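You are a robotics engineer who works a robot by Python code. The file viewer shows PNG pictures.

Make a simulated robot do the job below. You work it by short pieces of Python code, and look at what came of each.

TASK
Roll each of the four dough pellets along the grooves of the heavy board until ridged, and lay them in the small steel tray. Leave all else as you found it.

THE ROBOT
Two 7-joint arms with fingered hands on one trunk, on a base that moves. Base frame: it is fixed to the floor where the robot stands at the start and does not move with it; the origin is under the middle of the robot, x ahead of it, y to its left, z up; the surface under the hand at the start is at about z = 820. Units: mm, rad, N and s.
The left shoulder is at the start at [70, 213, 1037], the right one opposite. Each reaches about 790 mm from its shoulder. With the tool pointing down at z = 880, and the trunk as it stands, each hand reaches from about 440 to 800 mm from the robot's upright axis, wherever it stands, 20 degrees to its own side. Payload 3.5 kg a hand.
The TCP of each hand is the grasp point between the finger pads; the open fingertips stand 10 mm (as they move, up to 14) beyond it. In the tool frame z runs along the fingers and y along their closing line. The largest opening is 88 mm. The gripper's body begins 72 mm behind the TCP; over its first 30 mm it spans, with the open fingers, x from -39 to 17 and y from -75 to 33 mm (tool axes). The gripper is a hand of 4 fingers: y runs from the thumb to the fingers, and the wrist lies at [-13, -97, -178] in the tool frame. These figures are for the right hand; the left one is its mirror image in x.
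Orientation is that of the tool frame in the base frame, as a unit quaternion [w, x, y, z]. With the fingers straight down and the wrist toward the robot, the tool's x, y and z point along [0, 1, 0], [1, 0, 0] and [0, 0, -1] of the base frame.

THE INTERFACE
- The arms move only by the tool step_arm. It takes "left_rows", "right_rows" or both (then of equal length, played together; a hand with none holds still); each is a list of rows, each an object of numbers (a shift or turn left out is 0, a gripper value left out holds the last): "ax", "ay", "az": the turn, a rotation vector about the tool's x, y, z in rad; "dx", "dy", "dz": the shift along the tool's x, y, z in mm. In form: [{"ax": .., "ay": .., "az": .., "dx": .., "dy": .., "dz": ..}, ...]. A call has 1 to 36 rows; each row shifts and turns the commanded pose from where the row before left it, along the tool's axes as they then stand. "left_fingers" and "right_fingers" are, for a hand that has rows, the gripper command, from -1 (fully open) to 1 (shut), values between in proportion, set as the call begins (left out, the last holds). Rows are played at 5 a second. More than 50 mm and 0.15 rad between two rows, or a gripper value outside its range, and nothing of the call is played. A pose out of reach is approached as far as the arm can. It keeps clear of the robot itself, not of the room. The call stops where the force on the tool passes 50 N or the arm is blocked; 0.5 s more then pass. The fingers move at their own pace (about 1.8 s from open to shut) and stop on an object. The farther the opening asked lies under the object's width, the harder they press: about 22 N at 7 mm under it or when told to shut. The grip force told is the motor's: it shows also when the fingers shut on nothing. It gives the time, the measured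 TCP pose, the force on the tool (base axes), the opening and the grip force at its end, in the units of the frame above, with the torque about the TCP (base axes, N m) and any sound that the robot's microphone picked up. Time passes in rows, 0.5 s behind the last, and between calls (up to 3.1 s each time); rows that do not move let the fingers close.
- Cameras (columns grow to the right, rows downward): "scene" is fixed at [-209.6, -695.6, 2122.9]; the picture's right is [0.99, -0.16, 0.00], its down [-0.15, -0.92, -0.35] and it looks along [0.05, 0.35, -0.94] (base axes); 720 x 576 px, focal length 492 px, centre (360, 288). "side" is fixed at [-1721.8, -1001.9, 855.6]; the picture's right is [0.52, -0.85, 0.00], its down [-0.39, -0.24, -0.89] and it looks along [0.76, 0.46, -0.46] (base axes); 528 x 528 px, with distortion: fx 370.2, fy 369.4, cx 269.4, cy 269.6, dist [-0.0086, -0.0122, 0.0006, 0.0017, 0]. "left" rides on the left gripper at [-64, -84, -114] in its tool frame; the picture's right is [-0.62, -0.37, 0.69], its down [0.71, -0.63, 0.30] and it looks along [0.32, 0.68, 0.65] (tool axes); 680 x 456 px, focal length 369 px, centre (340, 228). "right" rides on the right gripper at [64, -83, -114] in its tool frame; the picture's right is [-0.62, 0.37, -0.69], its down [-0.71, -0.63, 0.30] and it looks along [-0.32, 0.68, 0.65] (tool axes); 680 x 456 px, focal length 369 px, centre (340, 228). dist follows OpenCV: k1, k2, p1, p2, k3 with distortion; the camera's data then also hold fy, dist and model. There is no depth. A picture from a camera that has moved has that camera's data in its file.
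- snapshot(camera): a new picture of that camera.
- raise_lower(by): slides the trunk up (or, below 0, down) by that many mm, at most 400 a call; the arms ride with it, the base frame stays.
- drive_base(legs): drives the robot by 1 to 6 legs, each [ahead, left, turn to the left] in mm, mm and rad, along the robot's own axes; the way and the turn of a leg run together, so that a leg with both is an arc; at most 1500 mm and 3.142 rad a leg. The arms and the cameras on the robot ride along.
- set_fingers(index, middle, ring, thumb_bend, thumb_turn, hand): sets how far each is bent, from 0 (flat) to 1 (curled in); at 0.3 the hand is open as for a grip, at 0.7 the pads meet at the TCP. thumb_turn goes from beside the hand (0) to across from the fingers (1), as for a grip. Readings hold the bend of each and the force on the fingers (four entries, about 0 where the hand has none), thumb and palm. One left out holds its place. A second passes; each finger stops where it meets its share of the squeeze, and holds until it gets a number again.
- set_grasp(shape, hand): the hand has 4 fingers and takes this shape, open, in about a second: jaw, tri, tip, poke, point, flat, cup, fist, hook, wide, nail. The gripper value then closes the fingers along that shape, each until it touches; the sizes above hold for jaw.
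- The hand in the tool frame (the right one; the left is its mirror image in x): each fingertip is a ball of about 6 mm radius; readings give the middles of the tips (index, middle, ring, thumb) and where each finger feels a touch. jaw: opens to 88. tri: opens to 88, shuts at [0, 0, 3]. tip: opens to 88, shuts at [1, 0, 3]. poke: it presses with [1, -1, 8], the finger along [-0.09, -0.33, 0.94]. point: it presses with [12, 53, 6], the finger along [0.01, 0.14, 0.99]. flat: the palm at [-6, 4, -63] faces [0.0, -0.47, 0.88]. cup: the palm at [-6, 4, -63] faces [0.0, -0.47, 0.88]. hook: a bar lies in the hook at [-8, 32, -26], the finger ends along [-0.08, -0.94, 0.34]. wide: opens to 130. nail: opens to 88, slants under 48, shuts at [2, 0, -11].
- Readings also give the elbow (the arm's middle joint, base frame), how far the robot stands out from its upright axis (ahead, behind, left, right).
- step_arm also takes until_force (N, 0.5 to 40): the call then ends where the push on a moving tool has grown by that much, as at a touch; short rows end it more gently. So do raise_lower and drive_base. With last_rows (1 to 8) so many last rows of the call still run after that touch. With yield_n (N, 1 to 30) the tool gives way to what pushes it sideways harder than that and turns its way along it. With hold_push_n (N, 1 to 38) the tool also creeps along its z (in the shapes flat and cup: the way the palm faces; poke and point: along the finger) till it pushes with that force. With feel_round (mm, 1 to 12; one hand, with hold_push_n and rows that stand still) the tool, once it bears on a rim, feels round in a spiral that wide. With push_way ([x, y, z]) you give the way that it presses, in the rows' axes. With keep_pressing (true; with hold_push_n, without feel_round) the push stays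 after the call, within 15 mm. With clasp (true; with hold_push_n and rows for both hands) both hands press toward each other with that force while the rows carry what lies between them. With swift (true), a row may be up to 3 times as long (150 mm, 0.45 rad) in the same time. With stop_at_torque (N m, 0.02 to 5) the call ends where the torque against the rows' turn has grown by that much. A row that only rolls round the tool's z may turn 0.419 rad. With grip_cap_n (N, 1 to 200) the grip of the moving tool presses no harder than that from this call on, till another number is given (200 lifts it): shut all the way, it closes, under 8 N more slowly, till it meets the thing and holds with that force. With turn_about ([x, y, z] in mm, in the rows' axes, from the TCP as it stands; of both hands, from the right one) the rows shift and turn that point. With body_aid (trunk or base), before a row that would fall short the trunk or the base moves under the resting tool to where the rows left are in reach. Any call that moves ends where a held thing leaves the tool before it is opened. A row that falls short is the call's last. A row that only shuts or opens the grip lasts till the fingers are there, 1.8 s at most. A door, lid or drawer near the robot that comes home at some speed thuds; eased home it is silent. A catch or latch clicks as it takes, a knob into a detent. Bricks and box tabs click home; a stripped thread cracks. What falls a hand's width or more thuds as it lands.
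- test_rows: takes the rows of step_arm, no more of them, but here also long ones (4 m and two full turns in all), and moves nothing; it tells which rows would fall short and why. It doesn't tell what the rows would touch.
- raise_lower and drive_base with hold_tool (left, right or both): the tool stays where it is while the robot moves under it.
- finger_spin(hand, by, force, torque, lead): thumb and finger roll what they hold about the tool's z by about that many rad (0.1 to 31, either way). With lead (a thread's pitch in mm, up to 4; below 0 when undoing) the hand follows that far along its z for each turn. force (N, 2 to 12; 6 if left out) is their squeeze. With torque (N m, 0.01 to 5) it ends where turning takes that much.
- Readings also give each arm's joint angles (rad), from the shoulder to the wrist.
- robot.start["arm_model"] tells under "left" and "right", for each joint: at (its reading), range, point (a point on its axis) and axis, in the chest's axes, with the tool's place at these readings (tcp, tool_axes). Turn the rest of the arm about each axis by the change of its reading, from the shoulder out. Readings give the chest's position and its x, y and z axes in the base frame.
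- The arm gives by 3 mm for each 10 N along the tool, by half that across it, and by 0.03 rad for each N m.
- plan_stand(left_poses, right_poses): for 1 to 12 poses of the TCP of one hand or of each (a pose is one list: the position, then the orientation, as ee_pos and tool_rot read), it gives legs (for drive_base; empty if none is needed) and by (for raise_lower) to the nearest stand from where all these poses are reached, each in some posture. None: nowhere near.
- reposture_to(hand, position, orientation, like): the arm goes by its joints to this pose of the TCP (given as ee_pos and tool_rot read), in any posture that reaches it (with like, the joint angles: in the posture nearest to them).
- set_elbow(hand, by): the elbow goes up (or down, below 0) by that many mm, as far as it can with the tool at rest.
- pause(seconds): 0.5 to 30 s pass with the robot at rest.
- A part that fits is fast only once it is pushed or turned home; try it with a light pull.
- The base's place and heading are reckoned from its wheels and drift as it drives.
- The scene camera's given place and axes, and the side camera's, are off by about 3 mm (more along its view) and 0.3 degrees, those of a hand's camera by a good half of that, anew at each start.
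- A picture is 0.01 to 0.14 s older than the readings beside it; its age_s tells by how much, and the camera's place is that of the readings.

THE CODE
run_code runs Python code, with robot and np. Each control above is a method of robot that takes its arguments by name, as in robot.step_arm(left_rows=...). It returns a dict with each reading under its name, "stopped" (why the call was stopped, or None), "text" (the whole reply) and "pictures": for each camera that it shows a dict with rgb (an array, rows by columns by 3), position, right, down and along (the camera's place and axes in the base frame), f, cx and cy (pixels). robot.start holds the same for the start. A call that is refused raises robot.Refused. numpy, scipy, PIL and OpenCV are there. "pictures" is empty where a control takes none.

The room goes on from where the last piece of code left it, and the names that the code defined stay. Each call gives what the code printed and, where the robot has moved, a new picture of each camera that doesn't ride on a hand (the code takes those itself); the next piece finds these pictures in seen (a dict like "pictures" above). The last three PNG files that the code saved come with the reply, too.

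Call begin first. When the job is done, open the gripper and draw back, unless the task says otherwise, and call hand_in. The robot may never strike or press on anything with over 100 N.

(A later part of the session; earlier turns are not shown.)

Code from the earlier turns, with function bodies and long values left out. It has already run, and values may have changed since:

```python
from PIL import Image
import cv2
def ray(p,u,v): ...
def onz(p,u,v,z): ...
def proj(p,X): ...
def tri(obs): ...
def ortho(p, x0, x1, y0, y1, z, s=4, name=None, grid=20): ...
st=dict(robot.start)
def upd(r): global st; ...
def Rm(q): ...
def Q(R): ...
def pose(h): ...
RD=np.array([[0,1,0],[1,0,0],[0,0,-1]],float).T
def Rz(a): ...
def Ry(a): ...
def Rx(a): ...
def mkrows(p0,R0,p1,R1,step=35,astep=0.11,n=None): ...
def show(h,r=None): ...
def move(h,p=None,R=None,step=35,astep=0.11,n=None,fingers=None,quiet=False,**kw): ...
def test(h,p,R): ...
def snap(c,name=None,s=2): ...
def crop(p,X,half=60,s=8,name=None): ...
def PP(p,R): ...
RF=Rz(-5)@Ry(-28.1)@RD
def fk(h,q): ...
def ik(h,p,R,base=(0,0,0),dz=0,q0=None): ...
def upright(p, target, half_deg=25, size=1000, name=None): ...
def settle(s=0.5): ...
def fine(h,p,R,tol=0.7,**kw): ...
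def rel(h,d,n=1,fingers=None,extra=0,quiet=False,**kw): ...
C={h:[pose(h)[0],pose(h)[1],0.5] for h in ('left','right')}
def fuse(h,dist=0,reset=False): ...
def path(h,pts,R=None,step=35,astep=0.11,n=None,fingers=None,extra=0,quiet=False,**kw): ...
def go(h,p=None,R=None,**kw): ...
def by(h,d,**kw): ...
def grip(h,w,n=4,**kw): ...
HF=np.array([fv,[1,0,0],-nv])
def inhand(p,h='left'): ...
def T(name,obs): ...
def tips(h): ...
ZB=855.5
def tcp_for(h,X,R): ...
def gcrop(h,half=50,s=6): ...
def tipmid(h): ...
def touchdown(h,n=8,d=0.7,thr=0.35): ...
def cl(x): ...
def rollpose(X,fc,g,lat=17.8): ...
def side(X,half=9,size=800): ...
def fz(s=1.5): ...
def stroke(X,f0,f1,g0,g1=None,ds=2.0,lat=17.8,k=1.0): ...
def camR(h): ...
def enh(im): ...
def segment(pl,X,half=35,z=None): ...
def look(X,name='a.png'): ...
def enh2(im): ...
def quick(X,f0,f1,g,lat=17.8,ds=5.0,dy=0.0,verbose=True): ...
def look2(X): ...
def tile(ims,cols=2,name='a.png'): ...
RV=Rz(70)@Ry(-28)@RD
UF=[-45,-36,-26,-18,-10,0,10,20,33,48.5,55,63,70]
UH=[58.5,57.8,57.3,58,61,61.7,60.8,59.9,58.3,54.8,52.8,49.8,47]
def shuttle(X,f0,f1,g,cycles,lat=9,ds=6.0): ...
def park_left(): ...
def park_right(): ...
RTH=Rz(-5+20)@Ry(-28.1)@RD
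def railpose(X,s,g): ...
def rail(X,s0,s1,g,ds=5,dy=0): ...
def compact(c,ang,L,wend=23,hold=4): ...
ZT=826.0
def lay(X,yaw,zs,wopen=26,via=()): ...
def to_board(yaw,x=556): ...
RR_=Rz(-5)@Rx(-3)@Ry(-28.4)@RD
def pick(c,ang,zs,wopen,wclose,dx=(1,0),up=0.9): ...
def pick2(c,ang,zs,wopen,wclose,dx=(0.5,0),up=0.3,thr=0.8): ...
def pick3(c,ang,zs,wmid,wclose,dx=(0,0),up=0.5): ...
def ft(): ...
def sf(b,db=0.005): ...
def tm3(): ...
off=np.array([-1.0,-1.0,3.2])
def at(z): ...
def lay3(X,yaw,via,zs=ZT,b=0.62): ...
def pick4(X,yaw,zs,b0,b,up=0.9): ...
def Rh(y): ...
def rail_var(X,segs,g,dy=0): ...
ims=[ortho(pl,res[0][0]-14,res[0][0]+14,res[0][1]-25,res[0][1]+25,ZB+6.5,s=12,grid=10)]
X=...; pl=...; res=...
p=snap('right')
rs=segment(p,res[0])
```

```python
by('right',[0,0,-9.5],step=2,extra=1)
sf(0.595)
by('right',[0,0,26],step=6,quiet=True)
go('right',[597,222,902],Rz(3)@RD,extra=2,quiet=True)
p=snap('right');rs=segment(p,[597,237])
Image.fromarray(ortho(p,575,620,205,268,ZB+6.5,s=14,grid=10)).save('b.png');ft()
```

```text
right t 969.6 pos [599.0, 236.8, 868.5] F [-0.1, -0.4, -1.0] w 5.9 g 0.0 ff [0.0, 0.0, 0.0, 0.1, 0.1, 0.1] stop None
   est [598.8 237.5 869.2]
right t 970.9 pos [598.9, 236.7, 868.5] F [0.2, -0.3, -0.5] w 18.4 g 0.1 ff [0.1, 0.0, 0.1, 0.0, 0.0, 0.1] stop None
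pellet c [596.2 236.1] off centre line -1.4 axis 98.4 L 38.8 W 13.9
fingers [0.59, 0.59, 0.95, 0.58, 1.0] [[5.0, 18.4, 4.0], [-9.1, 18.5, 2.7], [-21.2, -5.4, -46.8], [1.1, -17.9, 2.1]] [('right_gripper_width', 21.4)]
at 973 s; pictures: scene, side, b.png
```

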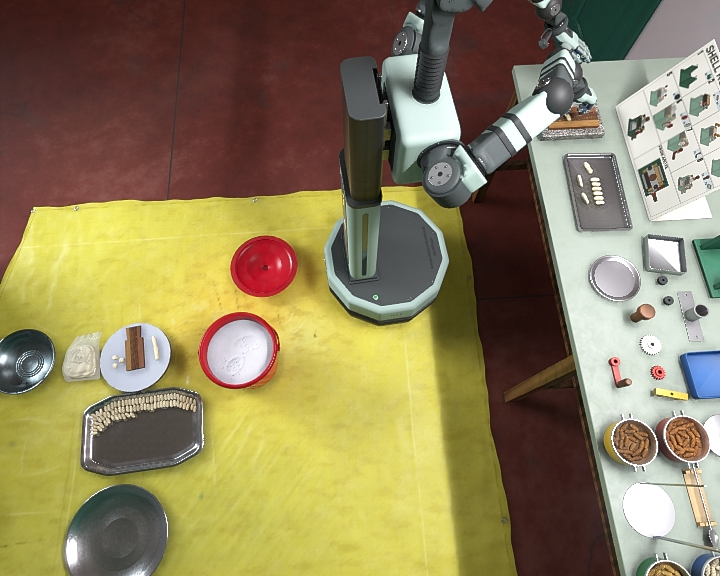

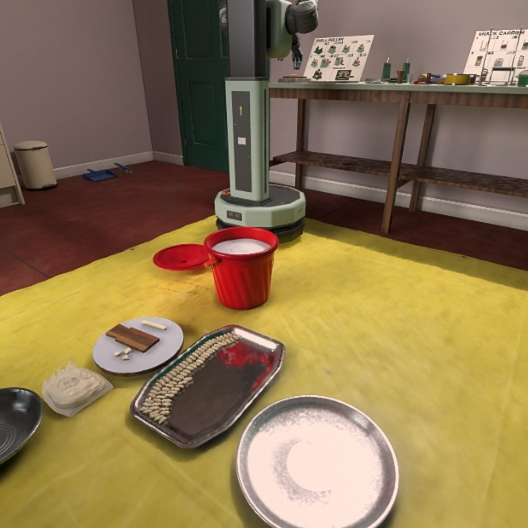

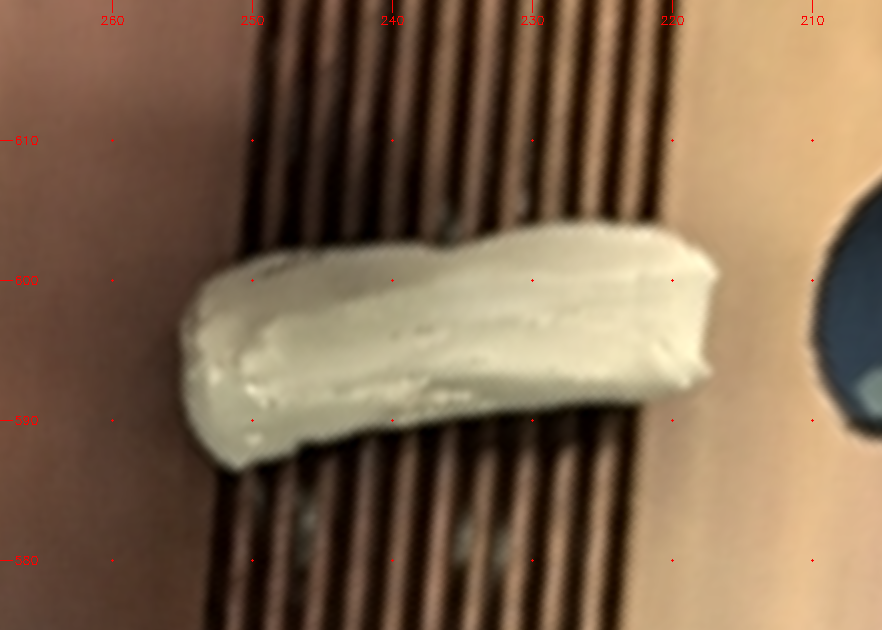

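```python
def pick5(X,yaw,zs,b0,b,up=0.8,tilt=2.0,dm=0.004):
    R=Rz(yaw)@Ry(tilt)@RD
    at=lambda z: np.array([*X,z])-R@off
    go('right',at(zs+36),R,quiet=True)
    go('right',at(zs+24),R,step=10,extra=2,quiet=True)
    go('right',at(zs+9.5),R,step=6,extra=2,quiet=True)
    touchdown('right',7,d=0.5,thr=0.35)
    by('right',[0,0,up],extra=1,quiet=True)
    ims=[gcrop('right',60,5)]
    sf(b0);upd(robot.set_fingers(index=b,middle=b+dm,thumb_bend=b-0.005,hand='right'));show('right')
    ims.append(gcrop('right',60,5));ft();print(tips('right')[:,2])
    r=by('right',[0,0,10],step=2);ims.append(gcrop('right',60,5))
    tile(ims,3,'c.png');return r
r=pick5([596.0,235.0],7,ZB+0.7,0.65,0.672)
```

```text
touch [861.59 862.89 913.18 864.74] [1.3, 0.1, 0.0, 0.1, 0.0, 0.1] 4
right t 980.8 pos [597.5, 236.1, 867.0] F [0.1, 0.2, 0.2] w 10.5 g 0.0 ff [0.0, 0.0, 0.0, 0.1, 0.1, 0.1] stop None
right t 981.6 pos [597.5, 236.1, 867.0] F [-0.6, -0.6, 0.6] w 6.9 g 0.0 ff [0.0, 0.0, 0.0, 0.0, 0.0, 0.0] stop None
fingers [0.67, 0.67, 0.95, 0.64, 1.0] [[4.6, 8.9, 2.9], [-9.4, 10.1, 3.4], [-21.2, -5.4, -46.8], [0.9, -13.0, 2.1]] [('right_gripper_width', 6.9)]
[863.8  863.26 913.96 865.36]
right t 983.1 pos [598.0, 235.7, 878.7] F [-0.4, -0.5, -1.1] w 6.8 g 0.1 ff [0.0, 0.1, 0.0, 0.0, 0.0, 0.0] stop None
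   est [596.9 236.2 877.3]
at 983 s; pictures: scene, side, c.png
```

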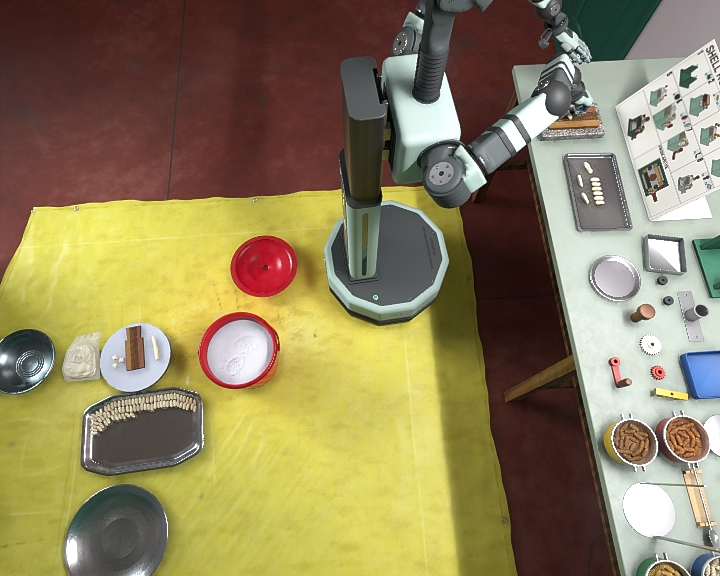

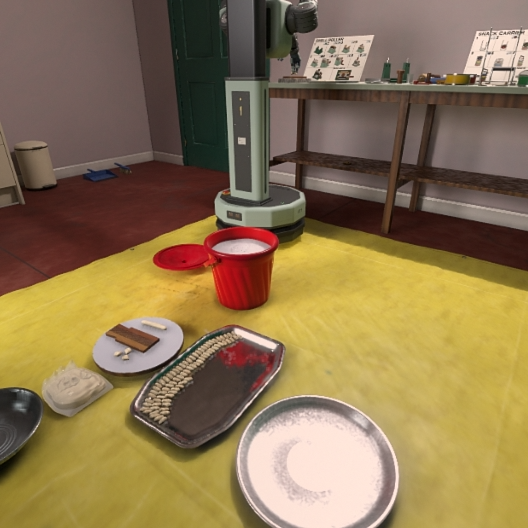

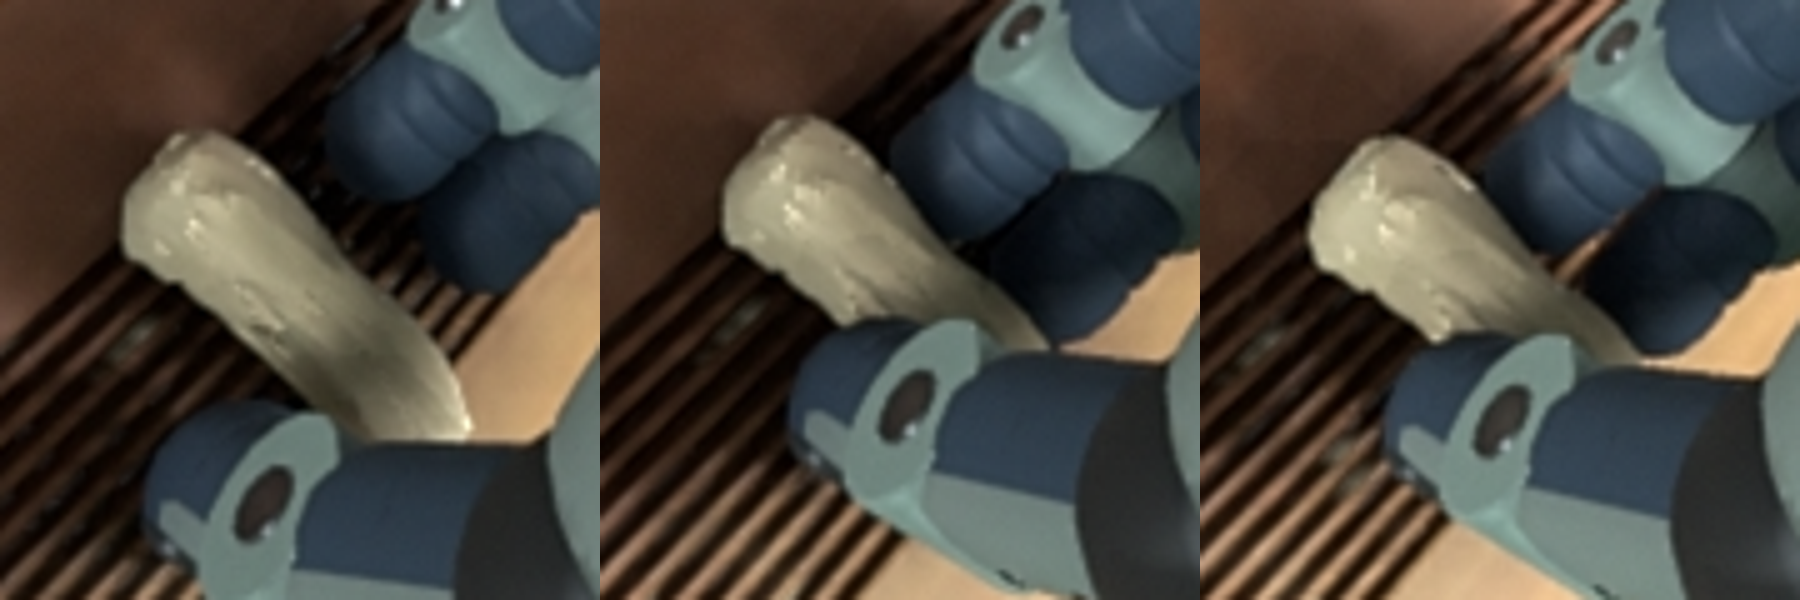

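```python
ims=[gcrop('right',60,5)]
upd(robot.set_fingers(thumb_bend=0.674,hand='right'));show('right');ims.append(gcrop('right',60,5))
settle(3);ims.append(gcrop('right',60,5));ft()
tile(ims,3,'c.png')
```

```text
right t 984.0 pos [597.2, 235.0, 877.3] F [-1.0, -0.3, -0.6] w 5.6 g 0.0 ff [0.0, 0.0, 0.0, 0.0, 0.0, 0.0] stop None
fingers [0.67, 0.67, 0.95, 0.66, 1.0] [[4.6, 8.9, 2.9], [-9.4, 10.1, 3.4], [-21.2, -5.4, -46.8], [0.0, -9.8, 2.5]] [('right_gripper_width', 5.5)]
at 987 s; pictures: scene, side, c.png
```

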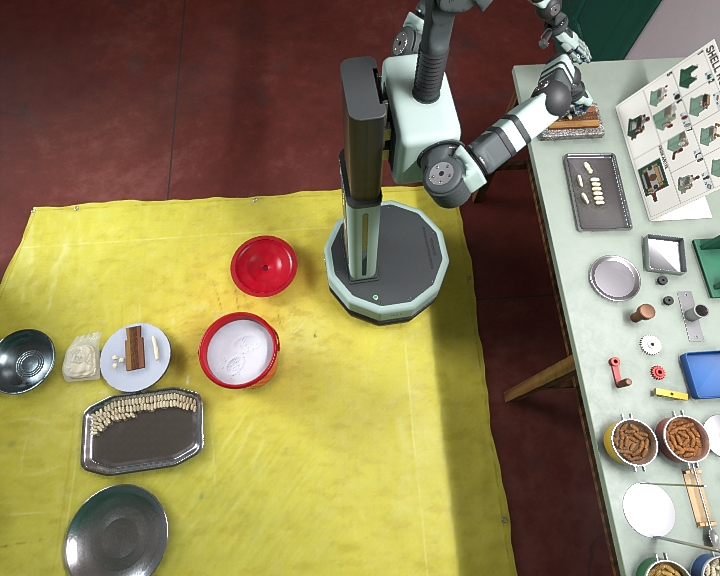

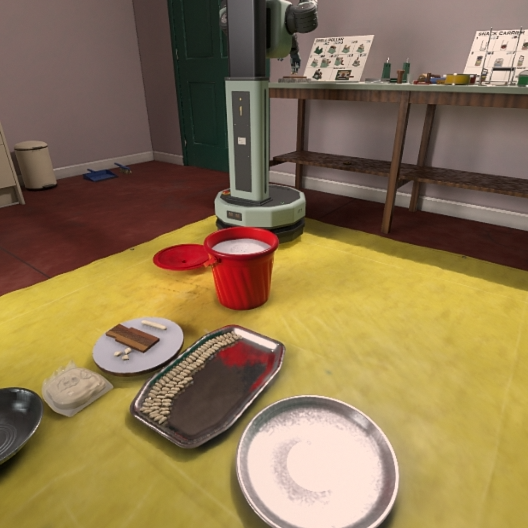

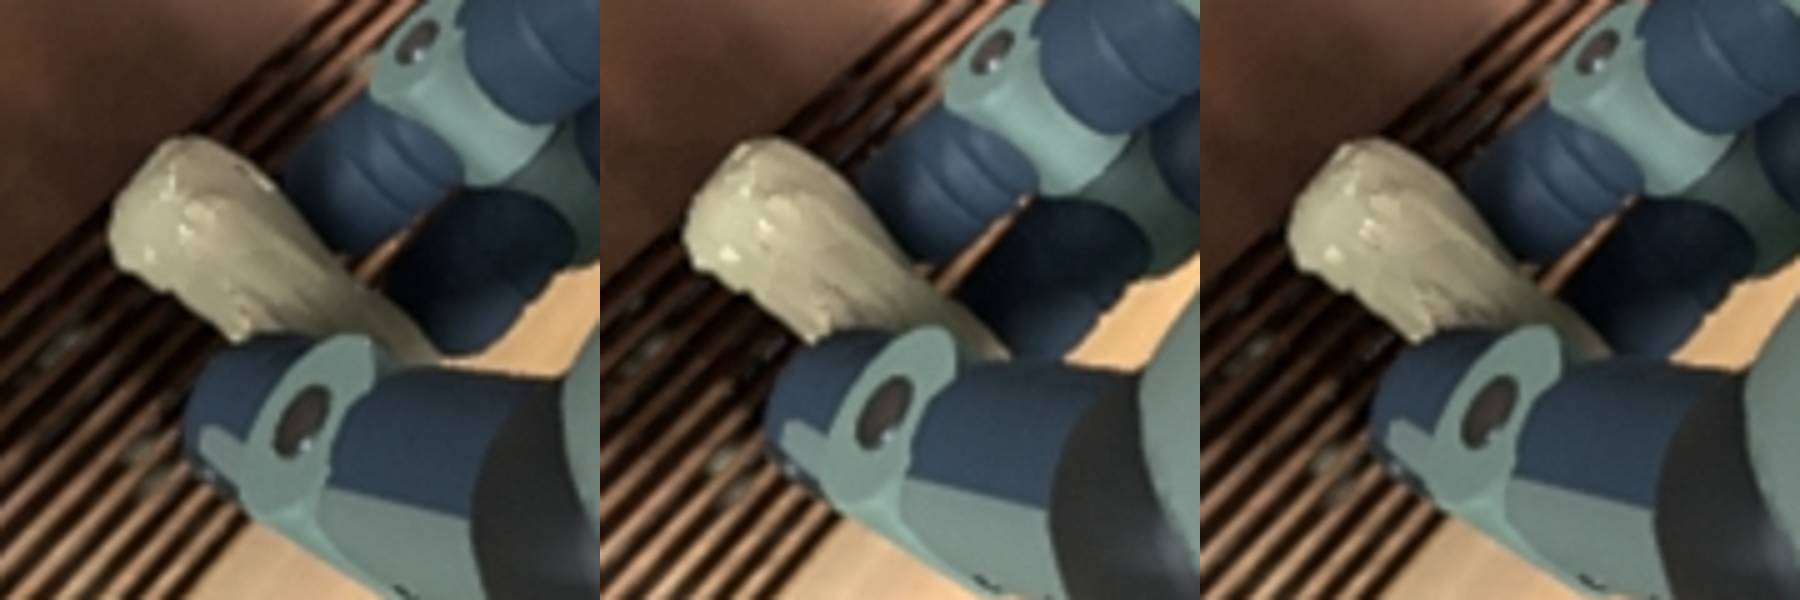

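```python
def lay3(X,yaw,via,zs=ZT,b=0.62,tilt=1.0):
    R=Rz(yaw)@Ry(tilt)@RD
    for p,Rv,s in via:
        r=go('right',p,Rv,step=s,astep=0.06,quiet=True)
        if r['stopped']: print(r['stopped']);return r
    at=lambda z: np.array([*X,z])-R@off
    r=go('right',at(zs+24),R,step=15,astep=0.06,quiet=True)
    r=go('right',at(zs+9.5),R,step=5,extra=1)
    ims=[gcrop('right')]
    sf(b);ims.append(gcrop('right'))
    by('right',[0,0,30],step=6,quiet=True);ims.append(gcrop('right'))
    tile(ims,3,'c.png');return r
lay3([660,48],-6,[([605,195,880],Rz(4)@Ry(2)@RD,15),([655,85,868],Rz(-3)@Ry(2)@RD,18)])
go('right',[600,-70,895],Rz(-6)@RD,extra=1,quiet=True)
p=snap('right');ortho(p,520,720,-150,110,ZT+6,s=4,name='a.png')
```

```text
right t 992.3 pos [659.3, 48.0, 839.1] F [-0.1, -0.1, -0.5] w 5.5 g 0.1 ff [0.0, 0.0, 0.0, 0.0, 0.0, 0.0] stop None
   est [660.5  48.6 838.8]
right t 993.2 pos [659.4, 47.8, 839.1] F [-0.7, -0.6, -0.2] w 16.0 g 0.2 ff [0.1, 0.0, 0.0, 0.0, 0.0, 0.0] stop None
at 996 s; pictures: scene, side, c.png, a.png
```

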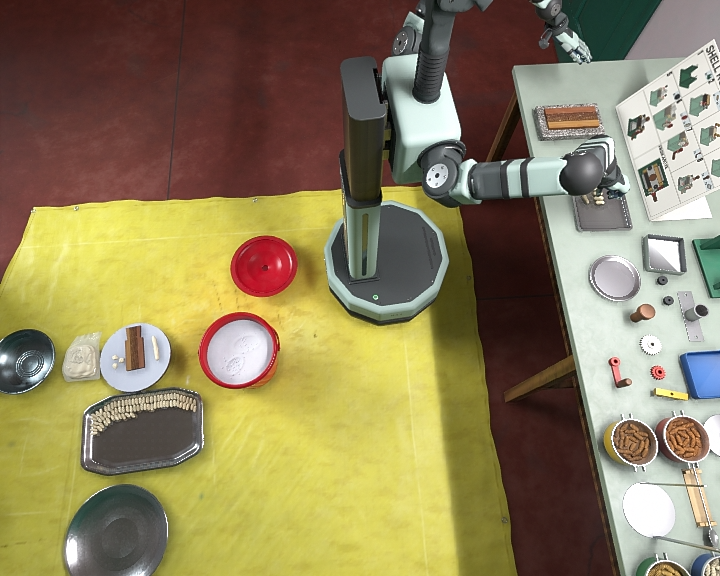

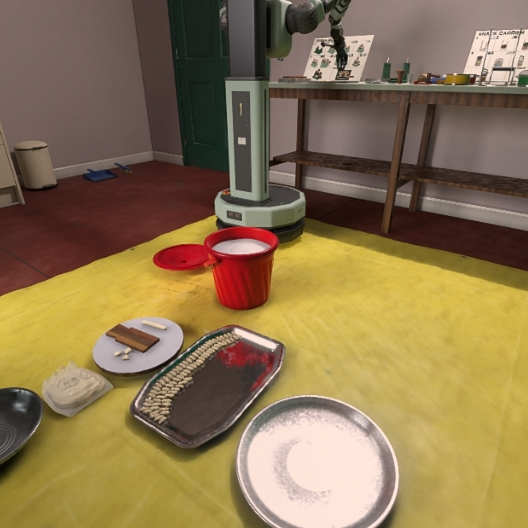

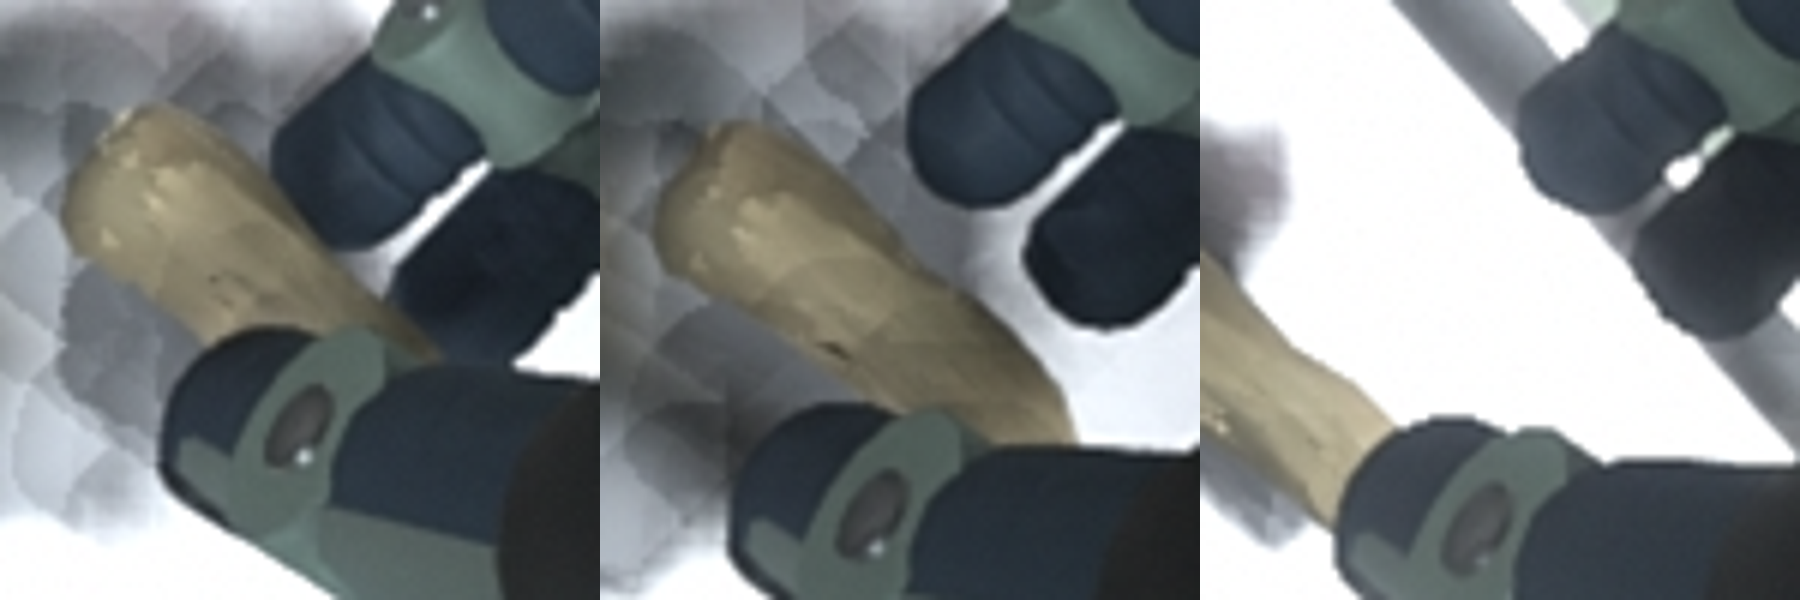

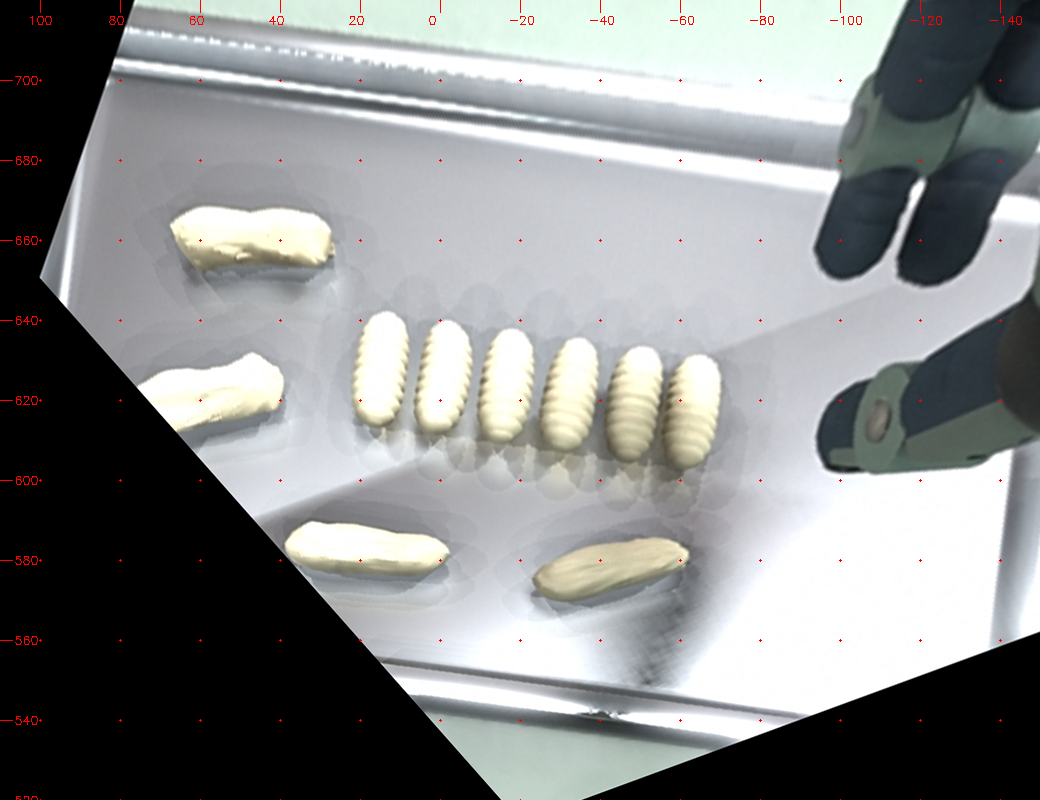

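```python
print(RV.round(2), (RV@np.array([64,-83,-114])).round(), (RV@np.array([-.32,.68,.65])).round(2))
for yaw,P_ in [(-85,[640,-10,900]),(-70,[640,0,900]),(-50,[640,0,900]),(0,[660,-20,895])]:
    R=Rz(yaw)@RV
    rows=mkrows(C['right'][0],C['right'][1],np.array(P_,float),R,50,0.15)
    print(yaw,(np.array(P_)+R@np.array([64,-83,-114])).round(),(np.array(P_)+R@np.array([-13,-97,-178])).round(),robot.test_rows(right_rows=rows)['text'][:200])
```

```text
[[-0.94  0.3   0.16]
 [ 0.34  0.83  0.44]
 [ 0.    0.47 -0.88]] [-104.  -97.   62.] [ 0.61  0.74 -0.25]
-85 [534.  85. 962.] [ 473.   21. 1012.] every row is in reach
right fingertips at the last pose, as now bent (base frame): [[656.0, -9.0, 905.0], [652.0, -23.0, 905.0], [609.0, -24.0, 940.0], [628.0, -6.0, 891.0]]
-70 [513.  64. 962.] [ 471.  -13. 1012.] every row is in reach
right fingertips at the last pose, as now bent (base frame): [[655.0, 5.0, 905.0], [655.0, -9.0, 905.0], [614.0, -21.0, 940.0], [627.0, 1.0, 891.0]]
-50 [499.  17. 962.] [ 485.  -70. 1012.] every row is in reach
right fingertips at the last pose, as now bent (base frame): [[652.0, 9.0, 905.0], [657.0, -4.0, 905.0], [623.0, -29.0, 940.0], [628.0, -4.0, 891.0]]
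0 [ 556. -117.  957.] [ 614. -183. 1007.] every row is in reach
right fingertips at the last pose, as now bent (base frame): [[661.0, -6.0, 900.0], [674.0, -10.0, 900.0], [671.0, -53.0, 934.0], [655.0, -33.0, 886.0]]
at 996 s; pictures: scene, side
```

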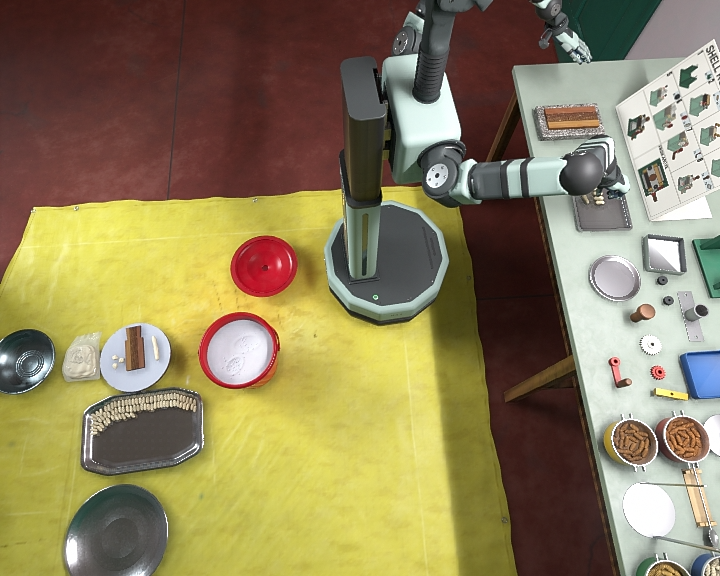

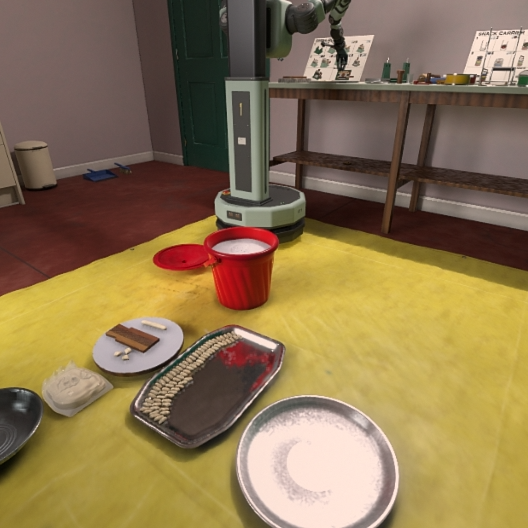

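```python
R=Rz(-70)@RV
P_=np.array([555,-30,880.])
rows=mkrows(C['right'][0],C['right'][1],P_,R,50,0.15)
t=robot.test_rows(right_rows=rows)['text'];print(t)
if t.startswith('every'):
    go('right',P_,R,extra=2)
    p=snap('right');print(p['position'])
    ims=[]
    for X in ([620,60],[659,47],[582,18],[578,-42]):
        u=upright(p,[*X,832],8,700);d=np.linalg.norm(np.array([*X,832])-p['position'])
        im=u['rgb'].copy();px=u['f']/d
        cv2.line(im,(20,20),(20,int(20+10*px)),(255,0,0),2);cv2.putText(im,'10mm el %.0f'%np.degrees(np.arcsin((p['position'][2]-832)/d)),(30,40),0,0.7,(255,0,0),2)
        ims.append(Image.fromarray(im))
    tile(ims,2,'c.png')
```

```text
every row is in reach
right fingertips at the last pose, as now bent (base frame): [[570.0, -25.0, 885.0], [570.0, -39.0, 885.0], [529.0, -51.0, 920.0], [542.0, -29.0, 871.0]]
right t 997.6 pos [556.2, -31.3, 879.4] F [0.0, 0.9, 0.3] w 16.4 g 0.1 ff [0.1, 0.1, 0.0, 0.1, 0.0, 0.1] stop None
   est [555.9 -30.9 879.6]
[428.5  33.3 943.2]
at 998 s; pictures: scene, side, c.png
```

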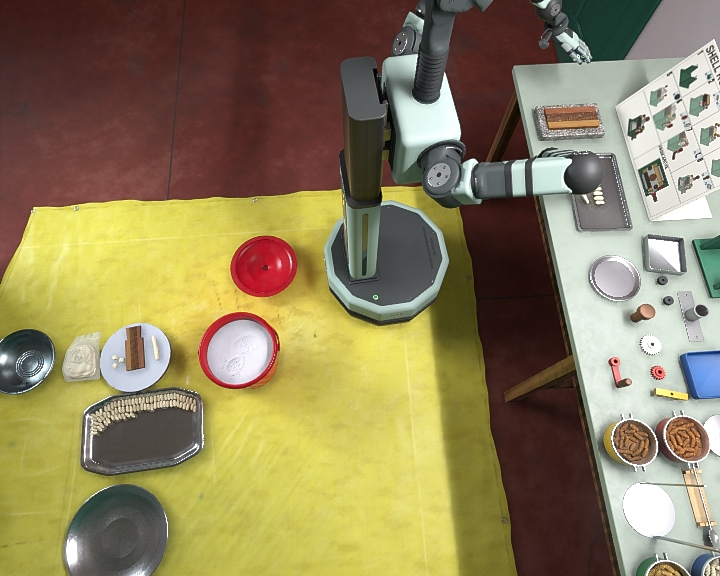

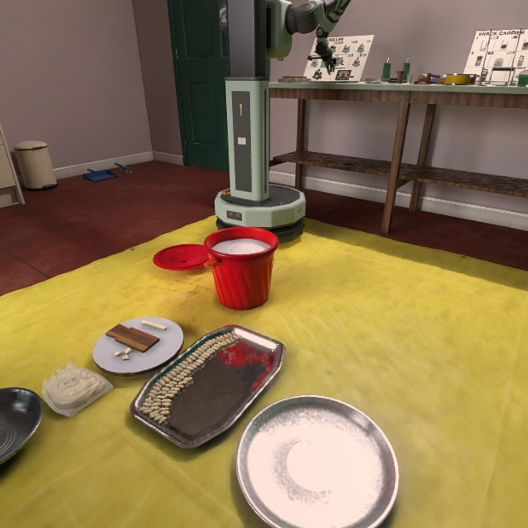

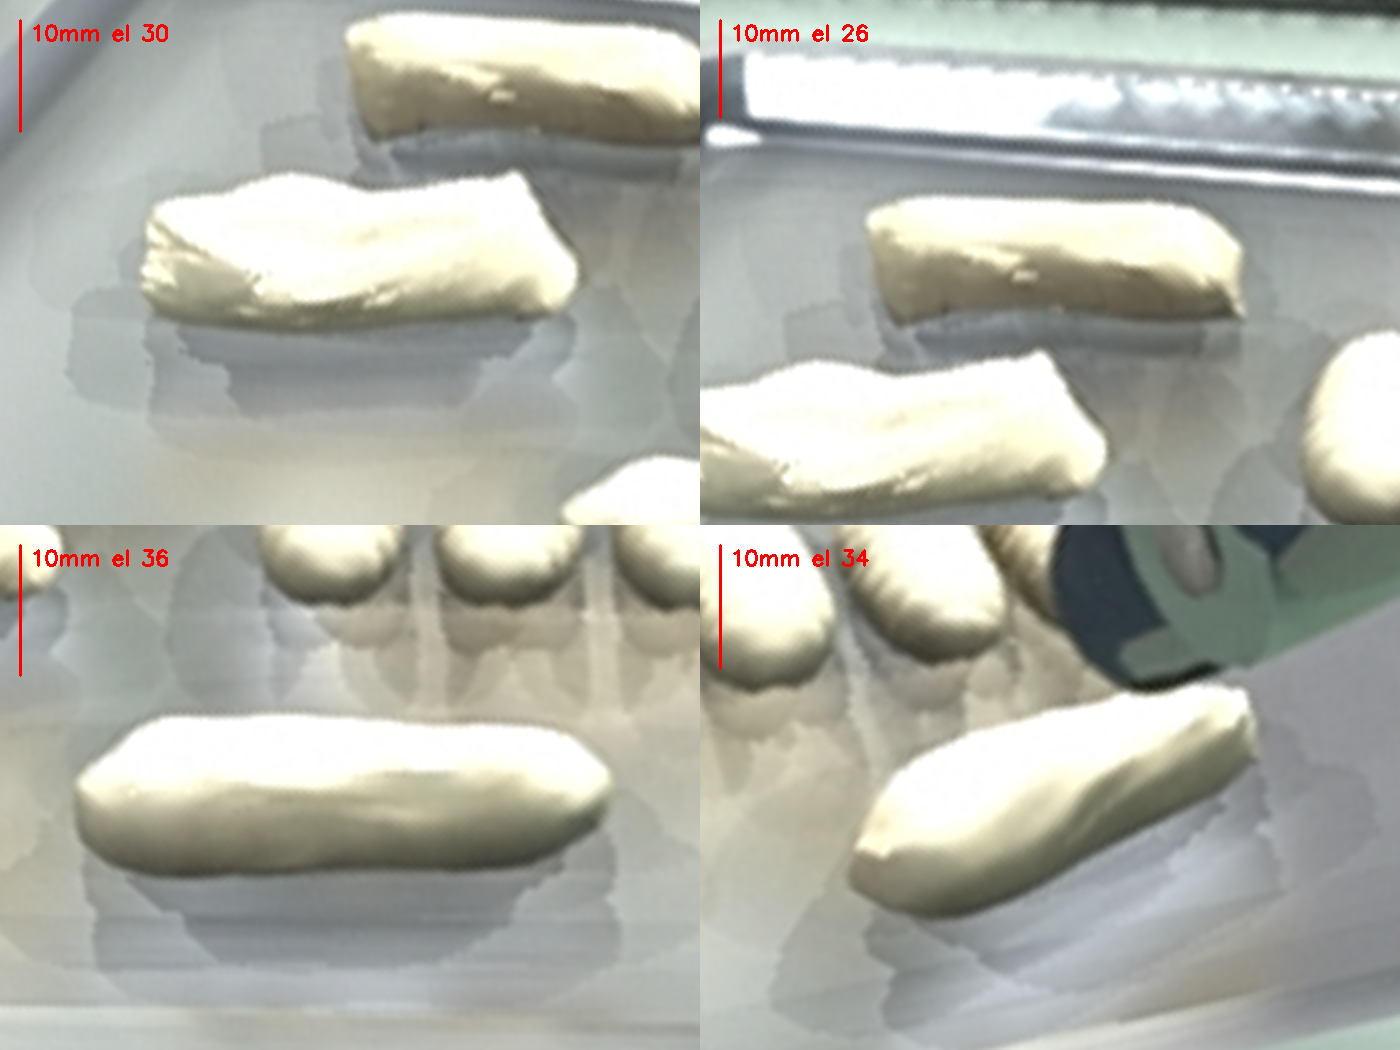

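```python
print('UF',UF,'UH',UH);print('HF',HF.round(3));print('RTH',RTH.round(3));print('RR_',RR_.round(3));print('RF',RF.round(3))
print(st['left_shape'],st['left_bend'],st['left_fingertips'])
print((HF@np.array(st['left_fingertips']).T).T.round(1))
import linecache
names=[k for k in linecache.cache if k.startswith('code')]
print(len(names))
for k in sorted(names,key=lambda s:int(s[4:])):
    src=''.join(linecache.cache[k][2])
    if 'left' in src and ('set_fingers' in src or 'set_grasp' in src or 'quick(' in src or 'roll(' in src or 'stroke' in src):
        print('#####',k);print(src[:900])
```

```text
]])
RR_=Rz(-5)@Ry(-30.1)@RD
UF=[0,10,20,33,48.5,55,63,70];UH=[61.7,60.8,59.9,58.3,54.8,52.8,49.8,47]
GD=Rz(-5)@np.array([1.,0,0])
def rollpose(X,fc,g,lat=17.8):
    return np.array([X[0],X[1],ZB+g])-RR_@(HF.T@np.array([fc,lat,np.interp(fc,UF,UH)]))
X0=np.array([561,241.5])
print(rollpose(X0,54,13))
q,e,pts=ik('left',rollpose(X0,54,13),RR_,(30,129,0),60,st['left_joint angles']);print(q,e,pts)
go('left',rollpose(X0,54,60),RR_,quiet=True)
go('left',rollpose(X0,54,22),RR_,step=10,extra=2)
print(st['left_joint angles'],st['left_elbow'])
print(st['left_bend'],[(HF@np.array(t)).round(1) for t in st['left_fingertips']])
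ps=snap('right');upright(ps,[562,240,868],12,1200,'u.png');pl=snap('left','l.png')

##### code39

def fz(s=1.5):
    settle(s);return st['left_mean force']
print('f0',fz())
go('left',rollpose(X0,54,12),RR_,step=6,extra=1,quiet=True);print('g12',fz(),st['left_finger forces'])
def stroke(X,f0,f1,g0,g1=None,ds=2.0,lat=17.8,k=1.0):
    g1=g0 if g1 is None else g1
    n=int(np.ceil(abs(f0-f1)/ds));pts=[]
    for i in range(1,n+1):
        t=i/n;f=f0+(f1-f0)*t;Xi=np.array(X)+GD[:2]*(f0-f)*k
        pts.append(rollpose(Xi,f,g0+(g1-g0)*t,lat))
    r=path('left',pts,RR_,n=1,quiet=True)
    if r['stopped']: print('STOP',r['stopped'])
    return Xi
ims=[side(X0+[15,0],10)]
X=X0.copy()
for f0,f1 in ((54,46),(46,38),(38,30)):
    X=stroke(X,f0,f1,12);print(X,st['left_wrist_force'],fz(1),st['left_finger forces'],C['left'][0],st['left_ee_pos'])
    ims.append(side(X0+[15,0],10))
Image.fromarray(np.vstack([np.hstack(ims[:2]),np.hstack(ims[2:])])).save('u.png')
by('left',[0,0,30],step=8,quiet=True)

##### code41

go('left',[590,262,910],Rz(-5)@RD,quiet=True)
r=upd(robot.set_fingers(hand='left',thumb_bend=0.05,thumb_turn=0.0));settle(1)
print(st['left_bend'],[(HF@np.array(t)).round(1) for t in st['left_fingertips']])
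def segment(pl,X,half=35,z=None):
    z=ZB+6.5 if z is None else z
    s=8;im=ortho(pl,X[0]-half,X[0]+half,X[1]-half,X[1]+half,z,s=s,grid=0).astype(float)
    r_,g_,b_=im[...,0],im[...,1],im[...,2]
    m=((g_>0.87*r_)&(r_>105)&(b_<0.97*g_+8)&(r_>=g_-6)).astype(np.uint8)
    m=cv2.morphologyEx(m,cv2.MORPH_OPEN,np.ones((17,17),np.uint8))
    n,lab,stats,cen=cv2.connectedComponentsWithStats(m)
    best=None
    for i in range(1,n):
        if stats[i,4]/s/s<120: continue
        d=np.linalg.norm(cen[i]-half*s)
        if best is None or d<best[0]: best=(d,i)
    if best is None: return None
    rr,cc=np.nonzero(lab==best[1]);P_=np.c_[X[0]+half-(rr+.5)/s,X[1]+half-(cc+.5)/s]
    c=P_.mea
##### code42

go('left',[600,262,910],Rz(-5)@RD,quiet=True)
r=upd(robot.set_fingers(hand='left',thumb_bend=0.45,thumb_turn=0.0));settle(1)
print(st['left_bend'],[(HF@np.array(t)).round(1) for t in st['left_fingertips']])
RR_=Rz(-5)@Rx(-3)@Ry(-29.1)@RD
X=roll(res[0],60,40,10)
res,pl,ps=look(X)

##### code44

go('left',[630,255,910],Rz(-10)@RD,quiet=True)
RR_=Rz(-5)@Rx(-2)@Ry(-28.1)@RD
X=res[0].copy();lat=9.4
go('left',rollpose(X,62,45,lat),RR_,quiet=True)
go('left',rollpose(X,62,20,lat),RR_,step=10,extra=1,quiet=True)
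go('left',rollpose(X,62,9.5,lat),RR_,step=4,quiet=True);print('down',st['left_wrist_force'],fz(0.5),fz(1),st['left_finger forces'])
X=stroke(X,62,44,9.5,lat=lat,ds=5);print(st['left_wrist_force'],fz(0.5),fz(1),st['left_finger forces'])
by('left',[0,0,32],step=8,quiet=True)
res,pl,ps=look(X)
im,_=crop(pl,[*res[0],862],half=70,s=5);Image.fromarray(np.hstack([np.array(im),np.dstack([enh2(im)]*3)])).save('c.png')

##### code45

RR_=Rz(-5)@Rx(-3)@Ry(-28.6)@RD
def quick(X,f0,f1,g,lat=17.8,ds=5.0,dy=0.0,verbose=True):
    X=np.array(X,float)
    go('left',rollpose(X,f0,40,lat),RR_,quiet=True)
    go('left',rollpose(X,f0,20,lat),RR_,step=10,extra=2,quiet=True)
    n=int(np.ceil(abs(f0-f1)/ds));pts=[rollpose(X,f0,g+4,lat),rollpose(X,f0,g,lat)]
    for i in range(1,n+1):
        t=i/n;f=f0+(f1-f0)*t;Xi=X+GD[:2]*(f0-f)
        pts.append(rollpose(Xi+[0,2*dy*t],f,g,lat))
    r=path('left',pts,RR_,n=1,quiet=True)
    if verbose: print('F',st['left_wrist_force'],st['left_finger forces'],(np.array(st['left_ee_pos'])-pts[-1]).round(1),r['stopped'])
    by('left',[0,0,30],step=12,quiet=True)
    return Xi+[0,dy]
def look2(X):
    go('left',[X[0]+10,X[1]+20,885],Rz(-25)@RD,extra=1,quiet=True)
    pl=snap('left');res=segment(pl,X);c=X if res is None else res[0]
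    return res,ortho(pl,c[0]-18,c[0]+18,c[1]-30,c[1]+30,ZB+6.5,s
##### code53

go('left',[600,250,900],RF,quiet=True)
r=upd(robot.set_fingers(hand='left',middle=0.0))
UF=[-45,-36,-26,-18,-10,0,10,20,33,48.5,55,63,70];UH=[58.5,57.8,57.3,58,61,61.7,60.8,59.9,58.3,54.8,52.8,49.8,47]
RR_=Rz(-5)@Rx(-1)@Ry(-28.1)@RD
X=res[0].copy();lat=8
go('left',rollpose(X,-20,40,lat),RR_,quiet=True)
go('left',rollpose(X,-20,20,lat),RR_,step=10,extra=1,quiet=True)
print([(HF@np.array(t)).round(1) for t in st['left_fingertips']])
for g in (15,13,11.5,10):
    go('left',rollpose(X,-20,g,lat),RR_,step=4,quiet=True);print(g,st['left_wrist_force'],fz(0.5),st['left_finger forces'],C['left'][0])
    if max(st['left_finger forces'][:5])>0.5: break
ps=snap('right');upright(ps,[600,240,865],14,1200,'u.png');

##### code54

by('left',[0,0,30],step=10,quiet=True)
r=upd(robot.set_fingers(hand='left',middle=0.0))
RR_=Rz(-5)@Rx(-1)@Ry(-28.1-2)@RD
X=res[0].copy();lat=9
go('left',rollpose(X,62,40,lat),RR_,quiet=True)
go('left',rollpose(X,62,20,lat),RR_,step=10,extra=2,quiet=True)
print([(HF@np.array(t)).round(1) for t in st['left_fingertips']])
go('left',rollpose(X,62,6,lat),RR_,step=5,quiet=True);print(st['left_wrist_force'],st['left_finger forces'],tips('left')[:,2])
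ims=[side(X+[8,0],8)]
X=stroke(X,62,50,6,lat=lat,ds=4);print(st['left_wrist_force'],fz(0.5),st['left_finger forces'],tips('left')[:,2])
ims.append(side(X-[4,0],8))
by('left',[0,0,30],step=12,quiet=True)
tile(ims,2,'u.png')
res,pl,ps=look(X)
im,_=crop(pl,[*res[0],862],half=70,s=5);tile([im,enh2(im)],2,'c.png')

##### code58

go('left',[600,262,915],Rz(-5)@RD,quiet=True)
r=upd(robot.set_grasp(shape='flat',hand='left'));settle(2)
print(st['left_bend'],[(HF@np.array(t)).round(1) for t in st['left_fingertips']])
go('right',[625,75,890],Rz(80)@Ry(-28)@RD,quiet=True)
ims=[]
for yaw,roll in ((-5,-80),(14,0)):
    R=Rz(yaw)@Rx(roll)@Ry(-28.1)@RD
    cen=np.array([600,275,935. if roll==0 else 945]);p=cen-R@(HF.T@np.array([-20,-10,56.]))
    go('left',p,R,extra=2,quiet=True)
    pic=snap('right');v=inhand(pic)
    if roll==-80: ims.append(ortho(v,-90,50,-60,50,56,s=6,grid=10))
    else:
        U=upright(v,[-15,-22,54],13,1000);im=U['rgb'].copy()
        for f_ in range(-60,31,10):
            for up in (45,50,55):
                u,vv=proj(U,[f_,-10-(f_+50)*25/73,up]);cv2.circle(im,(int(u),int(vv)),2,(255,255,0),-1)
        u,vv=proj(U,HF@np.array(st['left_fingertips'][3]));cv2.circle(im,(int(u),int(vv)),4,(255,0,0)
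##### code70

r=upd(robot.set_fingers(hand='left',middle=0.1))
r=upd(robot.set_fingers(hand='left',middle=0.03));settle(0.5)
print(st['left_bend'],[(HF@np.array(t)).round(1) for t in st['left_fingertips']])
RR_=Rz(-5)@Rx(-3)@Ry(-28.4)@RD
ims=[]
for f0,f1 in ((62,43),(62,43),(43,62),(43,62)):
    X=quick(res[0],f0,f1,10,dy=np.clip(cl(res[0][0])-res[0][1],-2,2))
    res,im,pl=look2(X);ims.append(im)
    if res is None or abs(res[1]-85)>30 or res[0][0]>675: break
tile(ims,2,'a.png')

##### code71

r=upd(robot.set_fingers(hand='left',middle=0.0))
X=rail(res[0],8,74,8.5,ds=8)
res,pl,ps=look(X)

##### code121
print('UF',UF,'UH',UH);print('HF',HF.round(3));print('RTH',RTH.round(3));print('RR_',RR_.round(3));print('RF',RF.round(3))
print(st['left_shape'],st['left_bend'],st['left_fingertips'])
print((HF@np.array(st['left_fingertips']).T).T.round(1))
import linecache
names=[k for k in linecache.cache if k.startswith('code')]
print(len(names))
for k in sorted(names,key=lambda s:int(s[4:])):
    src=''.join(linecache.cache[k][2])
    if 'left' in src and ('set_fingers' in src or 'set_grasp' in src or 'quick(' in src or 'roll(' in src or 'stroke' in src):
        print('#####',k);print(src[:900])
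at 998 s; pictures: none, as the robot has not moved
```

```python
print('UF',UF,'UH',UH);print('HF',HF.round(3));print('RTH',RTH.round(3));print('RR_',RR_.round(3))
print(st['left_shape'],st['left_bend'])
print((HF@np.array(st['left_fingertips']).T).T.round(1))
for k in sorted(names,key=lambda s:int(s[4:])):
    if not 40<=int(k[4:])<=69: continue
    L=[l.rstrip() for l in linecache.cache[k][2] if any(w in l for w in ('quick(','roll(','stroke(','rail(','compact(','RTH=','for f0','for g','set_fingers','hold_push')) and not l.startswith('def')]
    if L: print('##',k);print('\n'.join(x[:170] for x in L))
```

```text
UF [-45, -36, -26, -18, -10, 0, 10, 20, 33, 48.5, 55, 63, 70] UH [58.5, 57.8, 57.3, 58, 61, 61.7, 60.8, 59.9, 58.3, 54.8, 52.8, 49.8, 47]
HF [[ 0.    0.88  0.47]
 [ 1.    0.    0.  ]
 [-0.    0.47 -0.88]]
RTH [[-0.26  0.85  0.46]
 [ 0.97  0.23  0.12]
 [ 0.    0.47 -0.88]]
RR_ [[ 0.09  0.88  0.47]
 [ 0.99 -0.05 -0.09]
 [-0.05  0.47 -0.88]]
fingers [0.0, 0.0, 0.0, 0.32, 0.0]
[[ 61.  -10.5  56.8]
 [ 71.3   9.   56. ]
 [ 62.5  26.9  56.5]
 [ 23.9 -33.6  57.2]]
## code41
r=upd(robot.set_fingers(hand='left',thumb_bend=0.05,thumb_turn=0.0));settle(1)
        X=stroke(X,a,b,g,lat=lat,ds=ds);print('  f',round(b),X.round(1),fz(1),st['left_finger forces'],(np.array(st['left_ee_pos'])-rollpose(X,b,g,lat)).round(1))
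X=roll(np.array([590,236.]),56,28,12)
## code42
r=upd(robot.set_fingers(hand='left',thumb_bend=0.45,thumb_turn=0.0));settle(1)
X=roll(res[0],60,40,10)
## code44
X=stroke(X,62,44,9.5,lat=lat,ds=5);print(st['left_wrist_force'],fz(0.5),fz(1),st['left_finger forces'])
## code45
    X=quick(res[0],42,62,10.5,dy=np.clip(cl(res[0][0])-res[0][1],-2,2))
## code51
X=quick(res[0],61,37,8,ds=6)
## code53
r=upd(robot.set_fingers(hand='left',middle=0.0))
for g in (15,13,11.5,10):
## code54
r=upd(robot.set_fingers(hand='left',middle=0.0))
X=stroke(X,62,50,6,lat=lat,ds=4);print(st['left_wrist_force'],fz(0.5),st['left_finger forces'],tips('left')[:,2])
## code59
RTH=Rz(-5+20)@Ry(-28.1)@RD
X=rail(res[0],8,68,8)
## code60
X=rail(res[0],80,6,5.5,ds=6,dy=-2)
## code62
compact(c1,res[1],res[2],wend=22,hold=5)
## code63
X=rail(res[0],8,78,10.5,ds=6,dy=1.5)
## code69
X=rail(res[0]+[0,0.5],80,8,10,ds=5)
at 998 s; pictures: none, as the robot has not moved
```

```python
def seg_tray(p,X,half=30,name='b.png'):
    s=10;im=ortho(p,X[0]-half,X[0]+half,X[1]-half,X[1]+half,ZT+6,s=s,grid=0).astype(float)
    r_,g_,b_=im[...,0],im[...,1],im[...,2]
    m=((r_-b_>14)&(r_>110)).astype(np.uint8)
    m=cv2.morphologyEx(m,cv2.MORPH_CLOSE,np.ones((9,9),np.uint8))
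    Image.fromarray(ortho(p,X[0]-half,X[0]+half,X[1]-half,X[1]+half,ZT+6,s=12,grid=10)).save(name)
go('right',[560,-20,905],Rz(-6)@RD,quiet=True)
sf(0.61)
go('right',[600,-5,872],Rz(-6)@RD,extra=2,quiet=True)
p=snap('right');seg_tray(p,[585,18])
```

```text
right t 999.9 pos [561.3, -20.6, 906.4] F [-0.1, -0.7, -0.2] w 18.9 g 0.1 ff [0.0, 0.1, 0.0, 0.0, 0.0, 0.0] stop None
at 1001 s; pictures: scene, side, b.png
```

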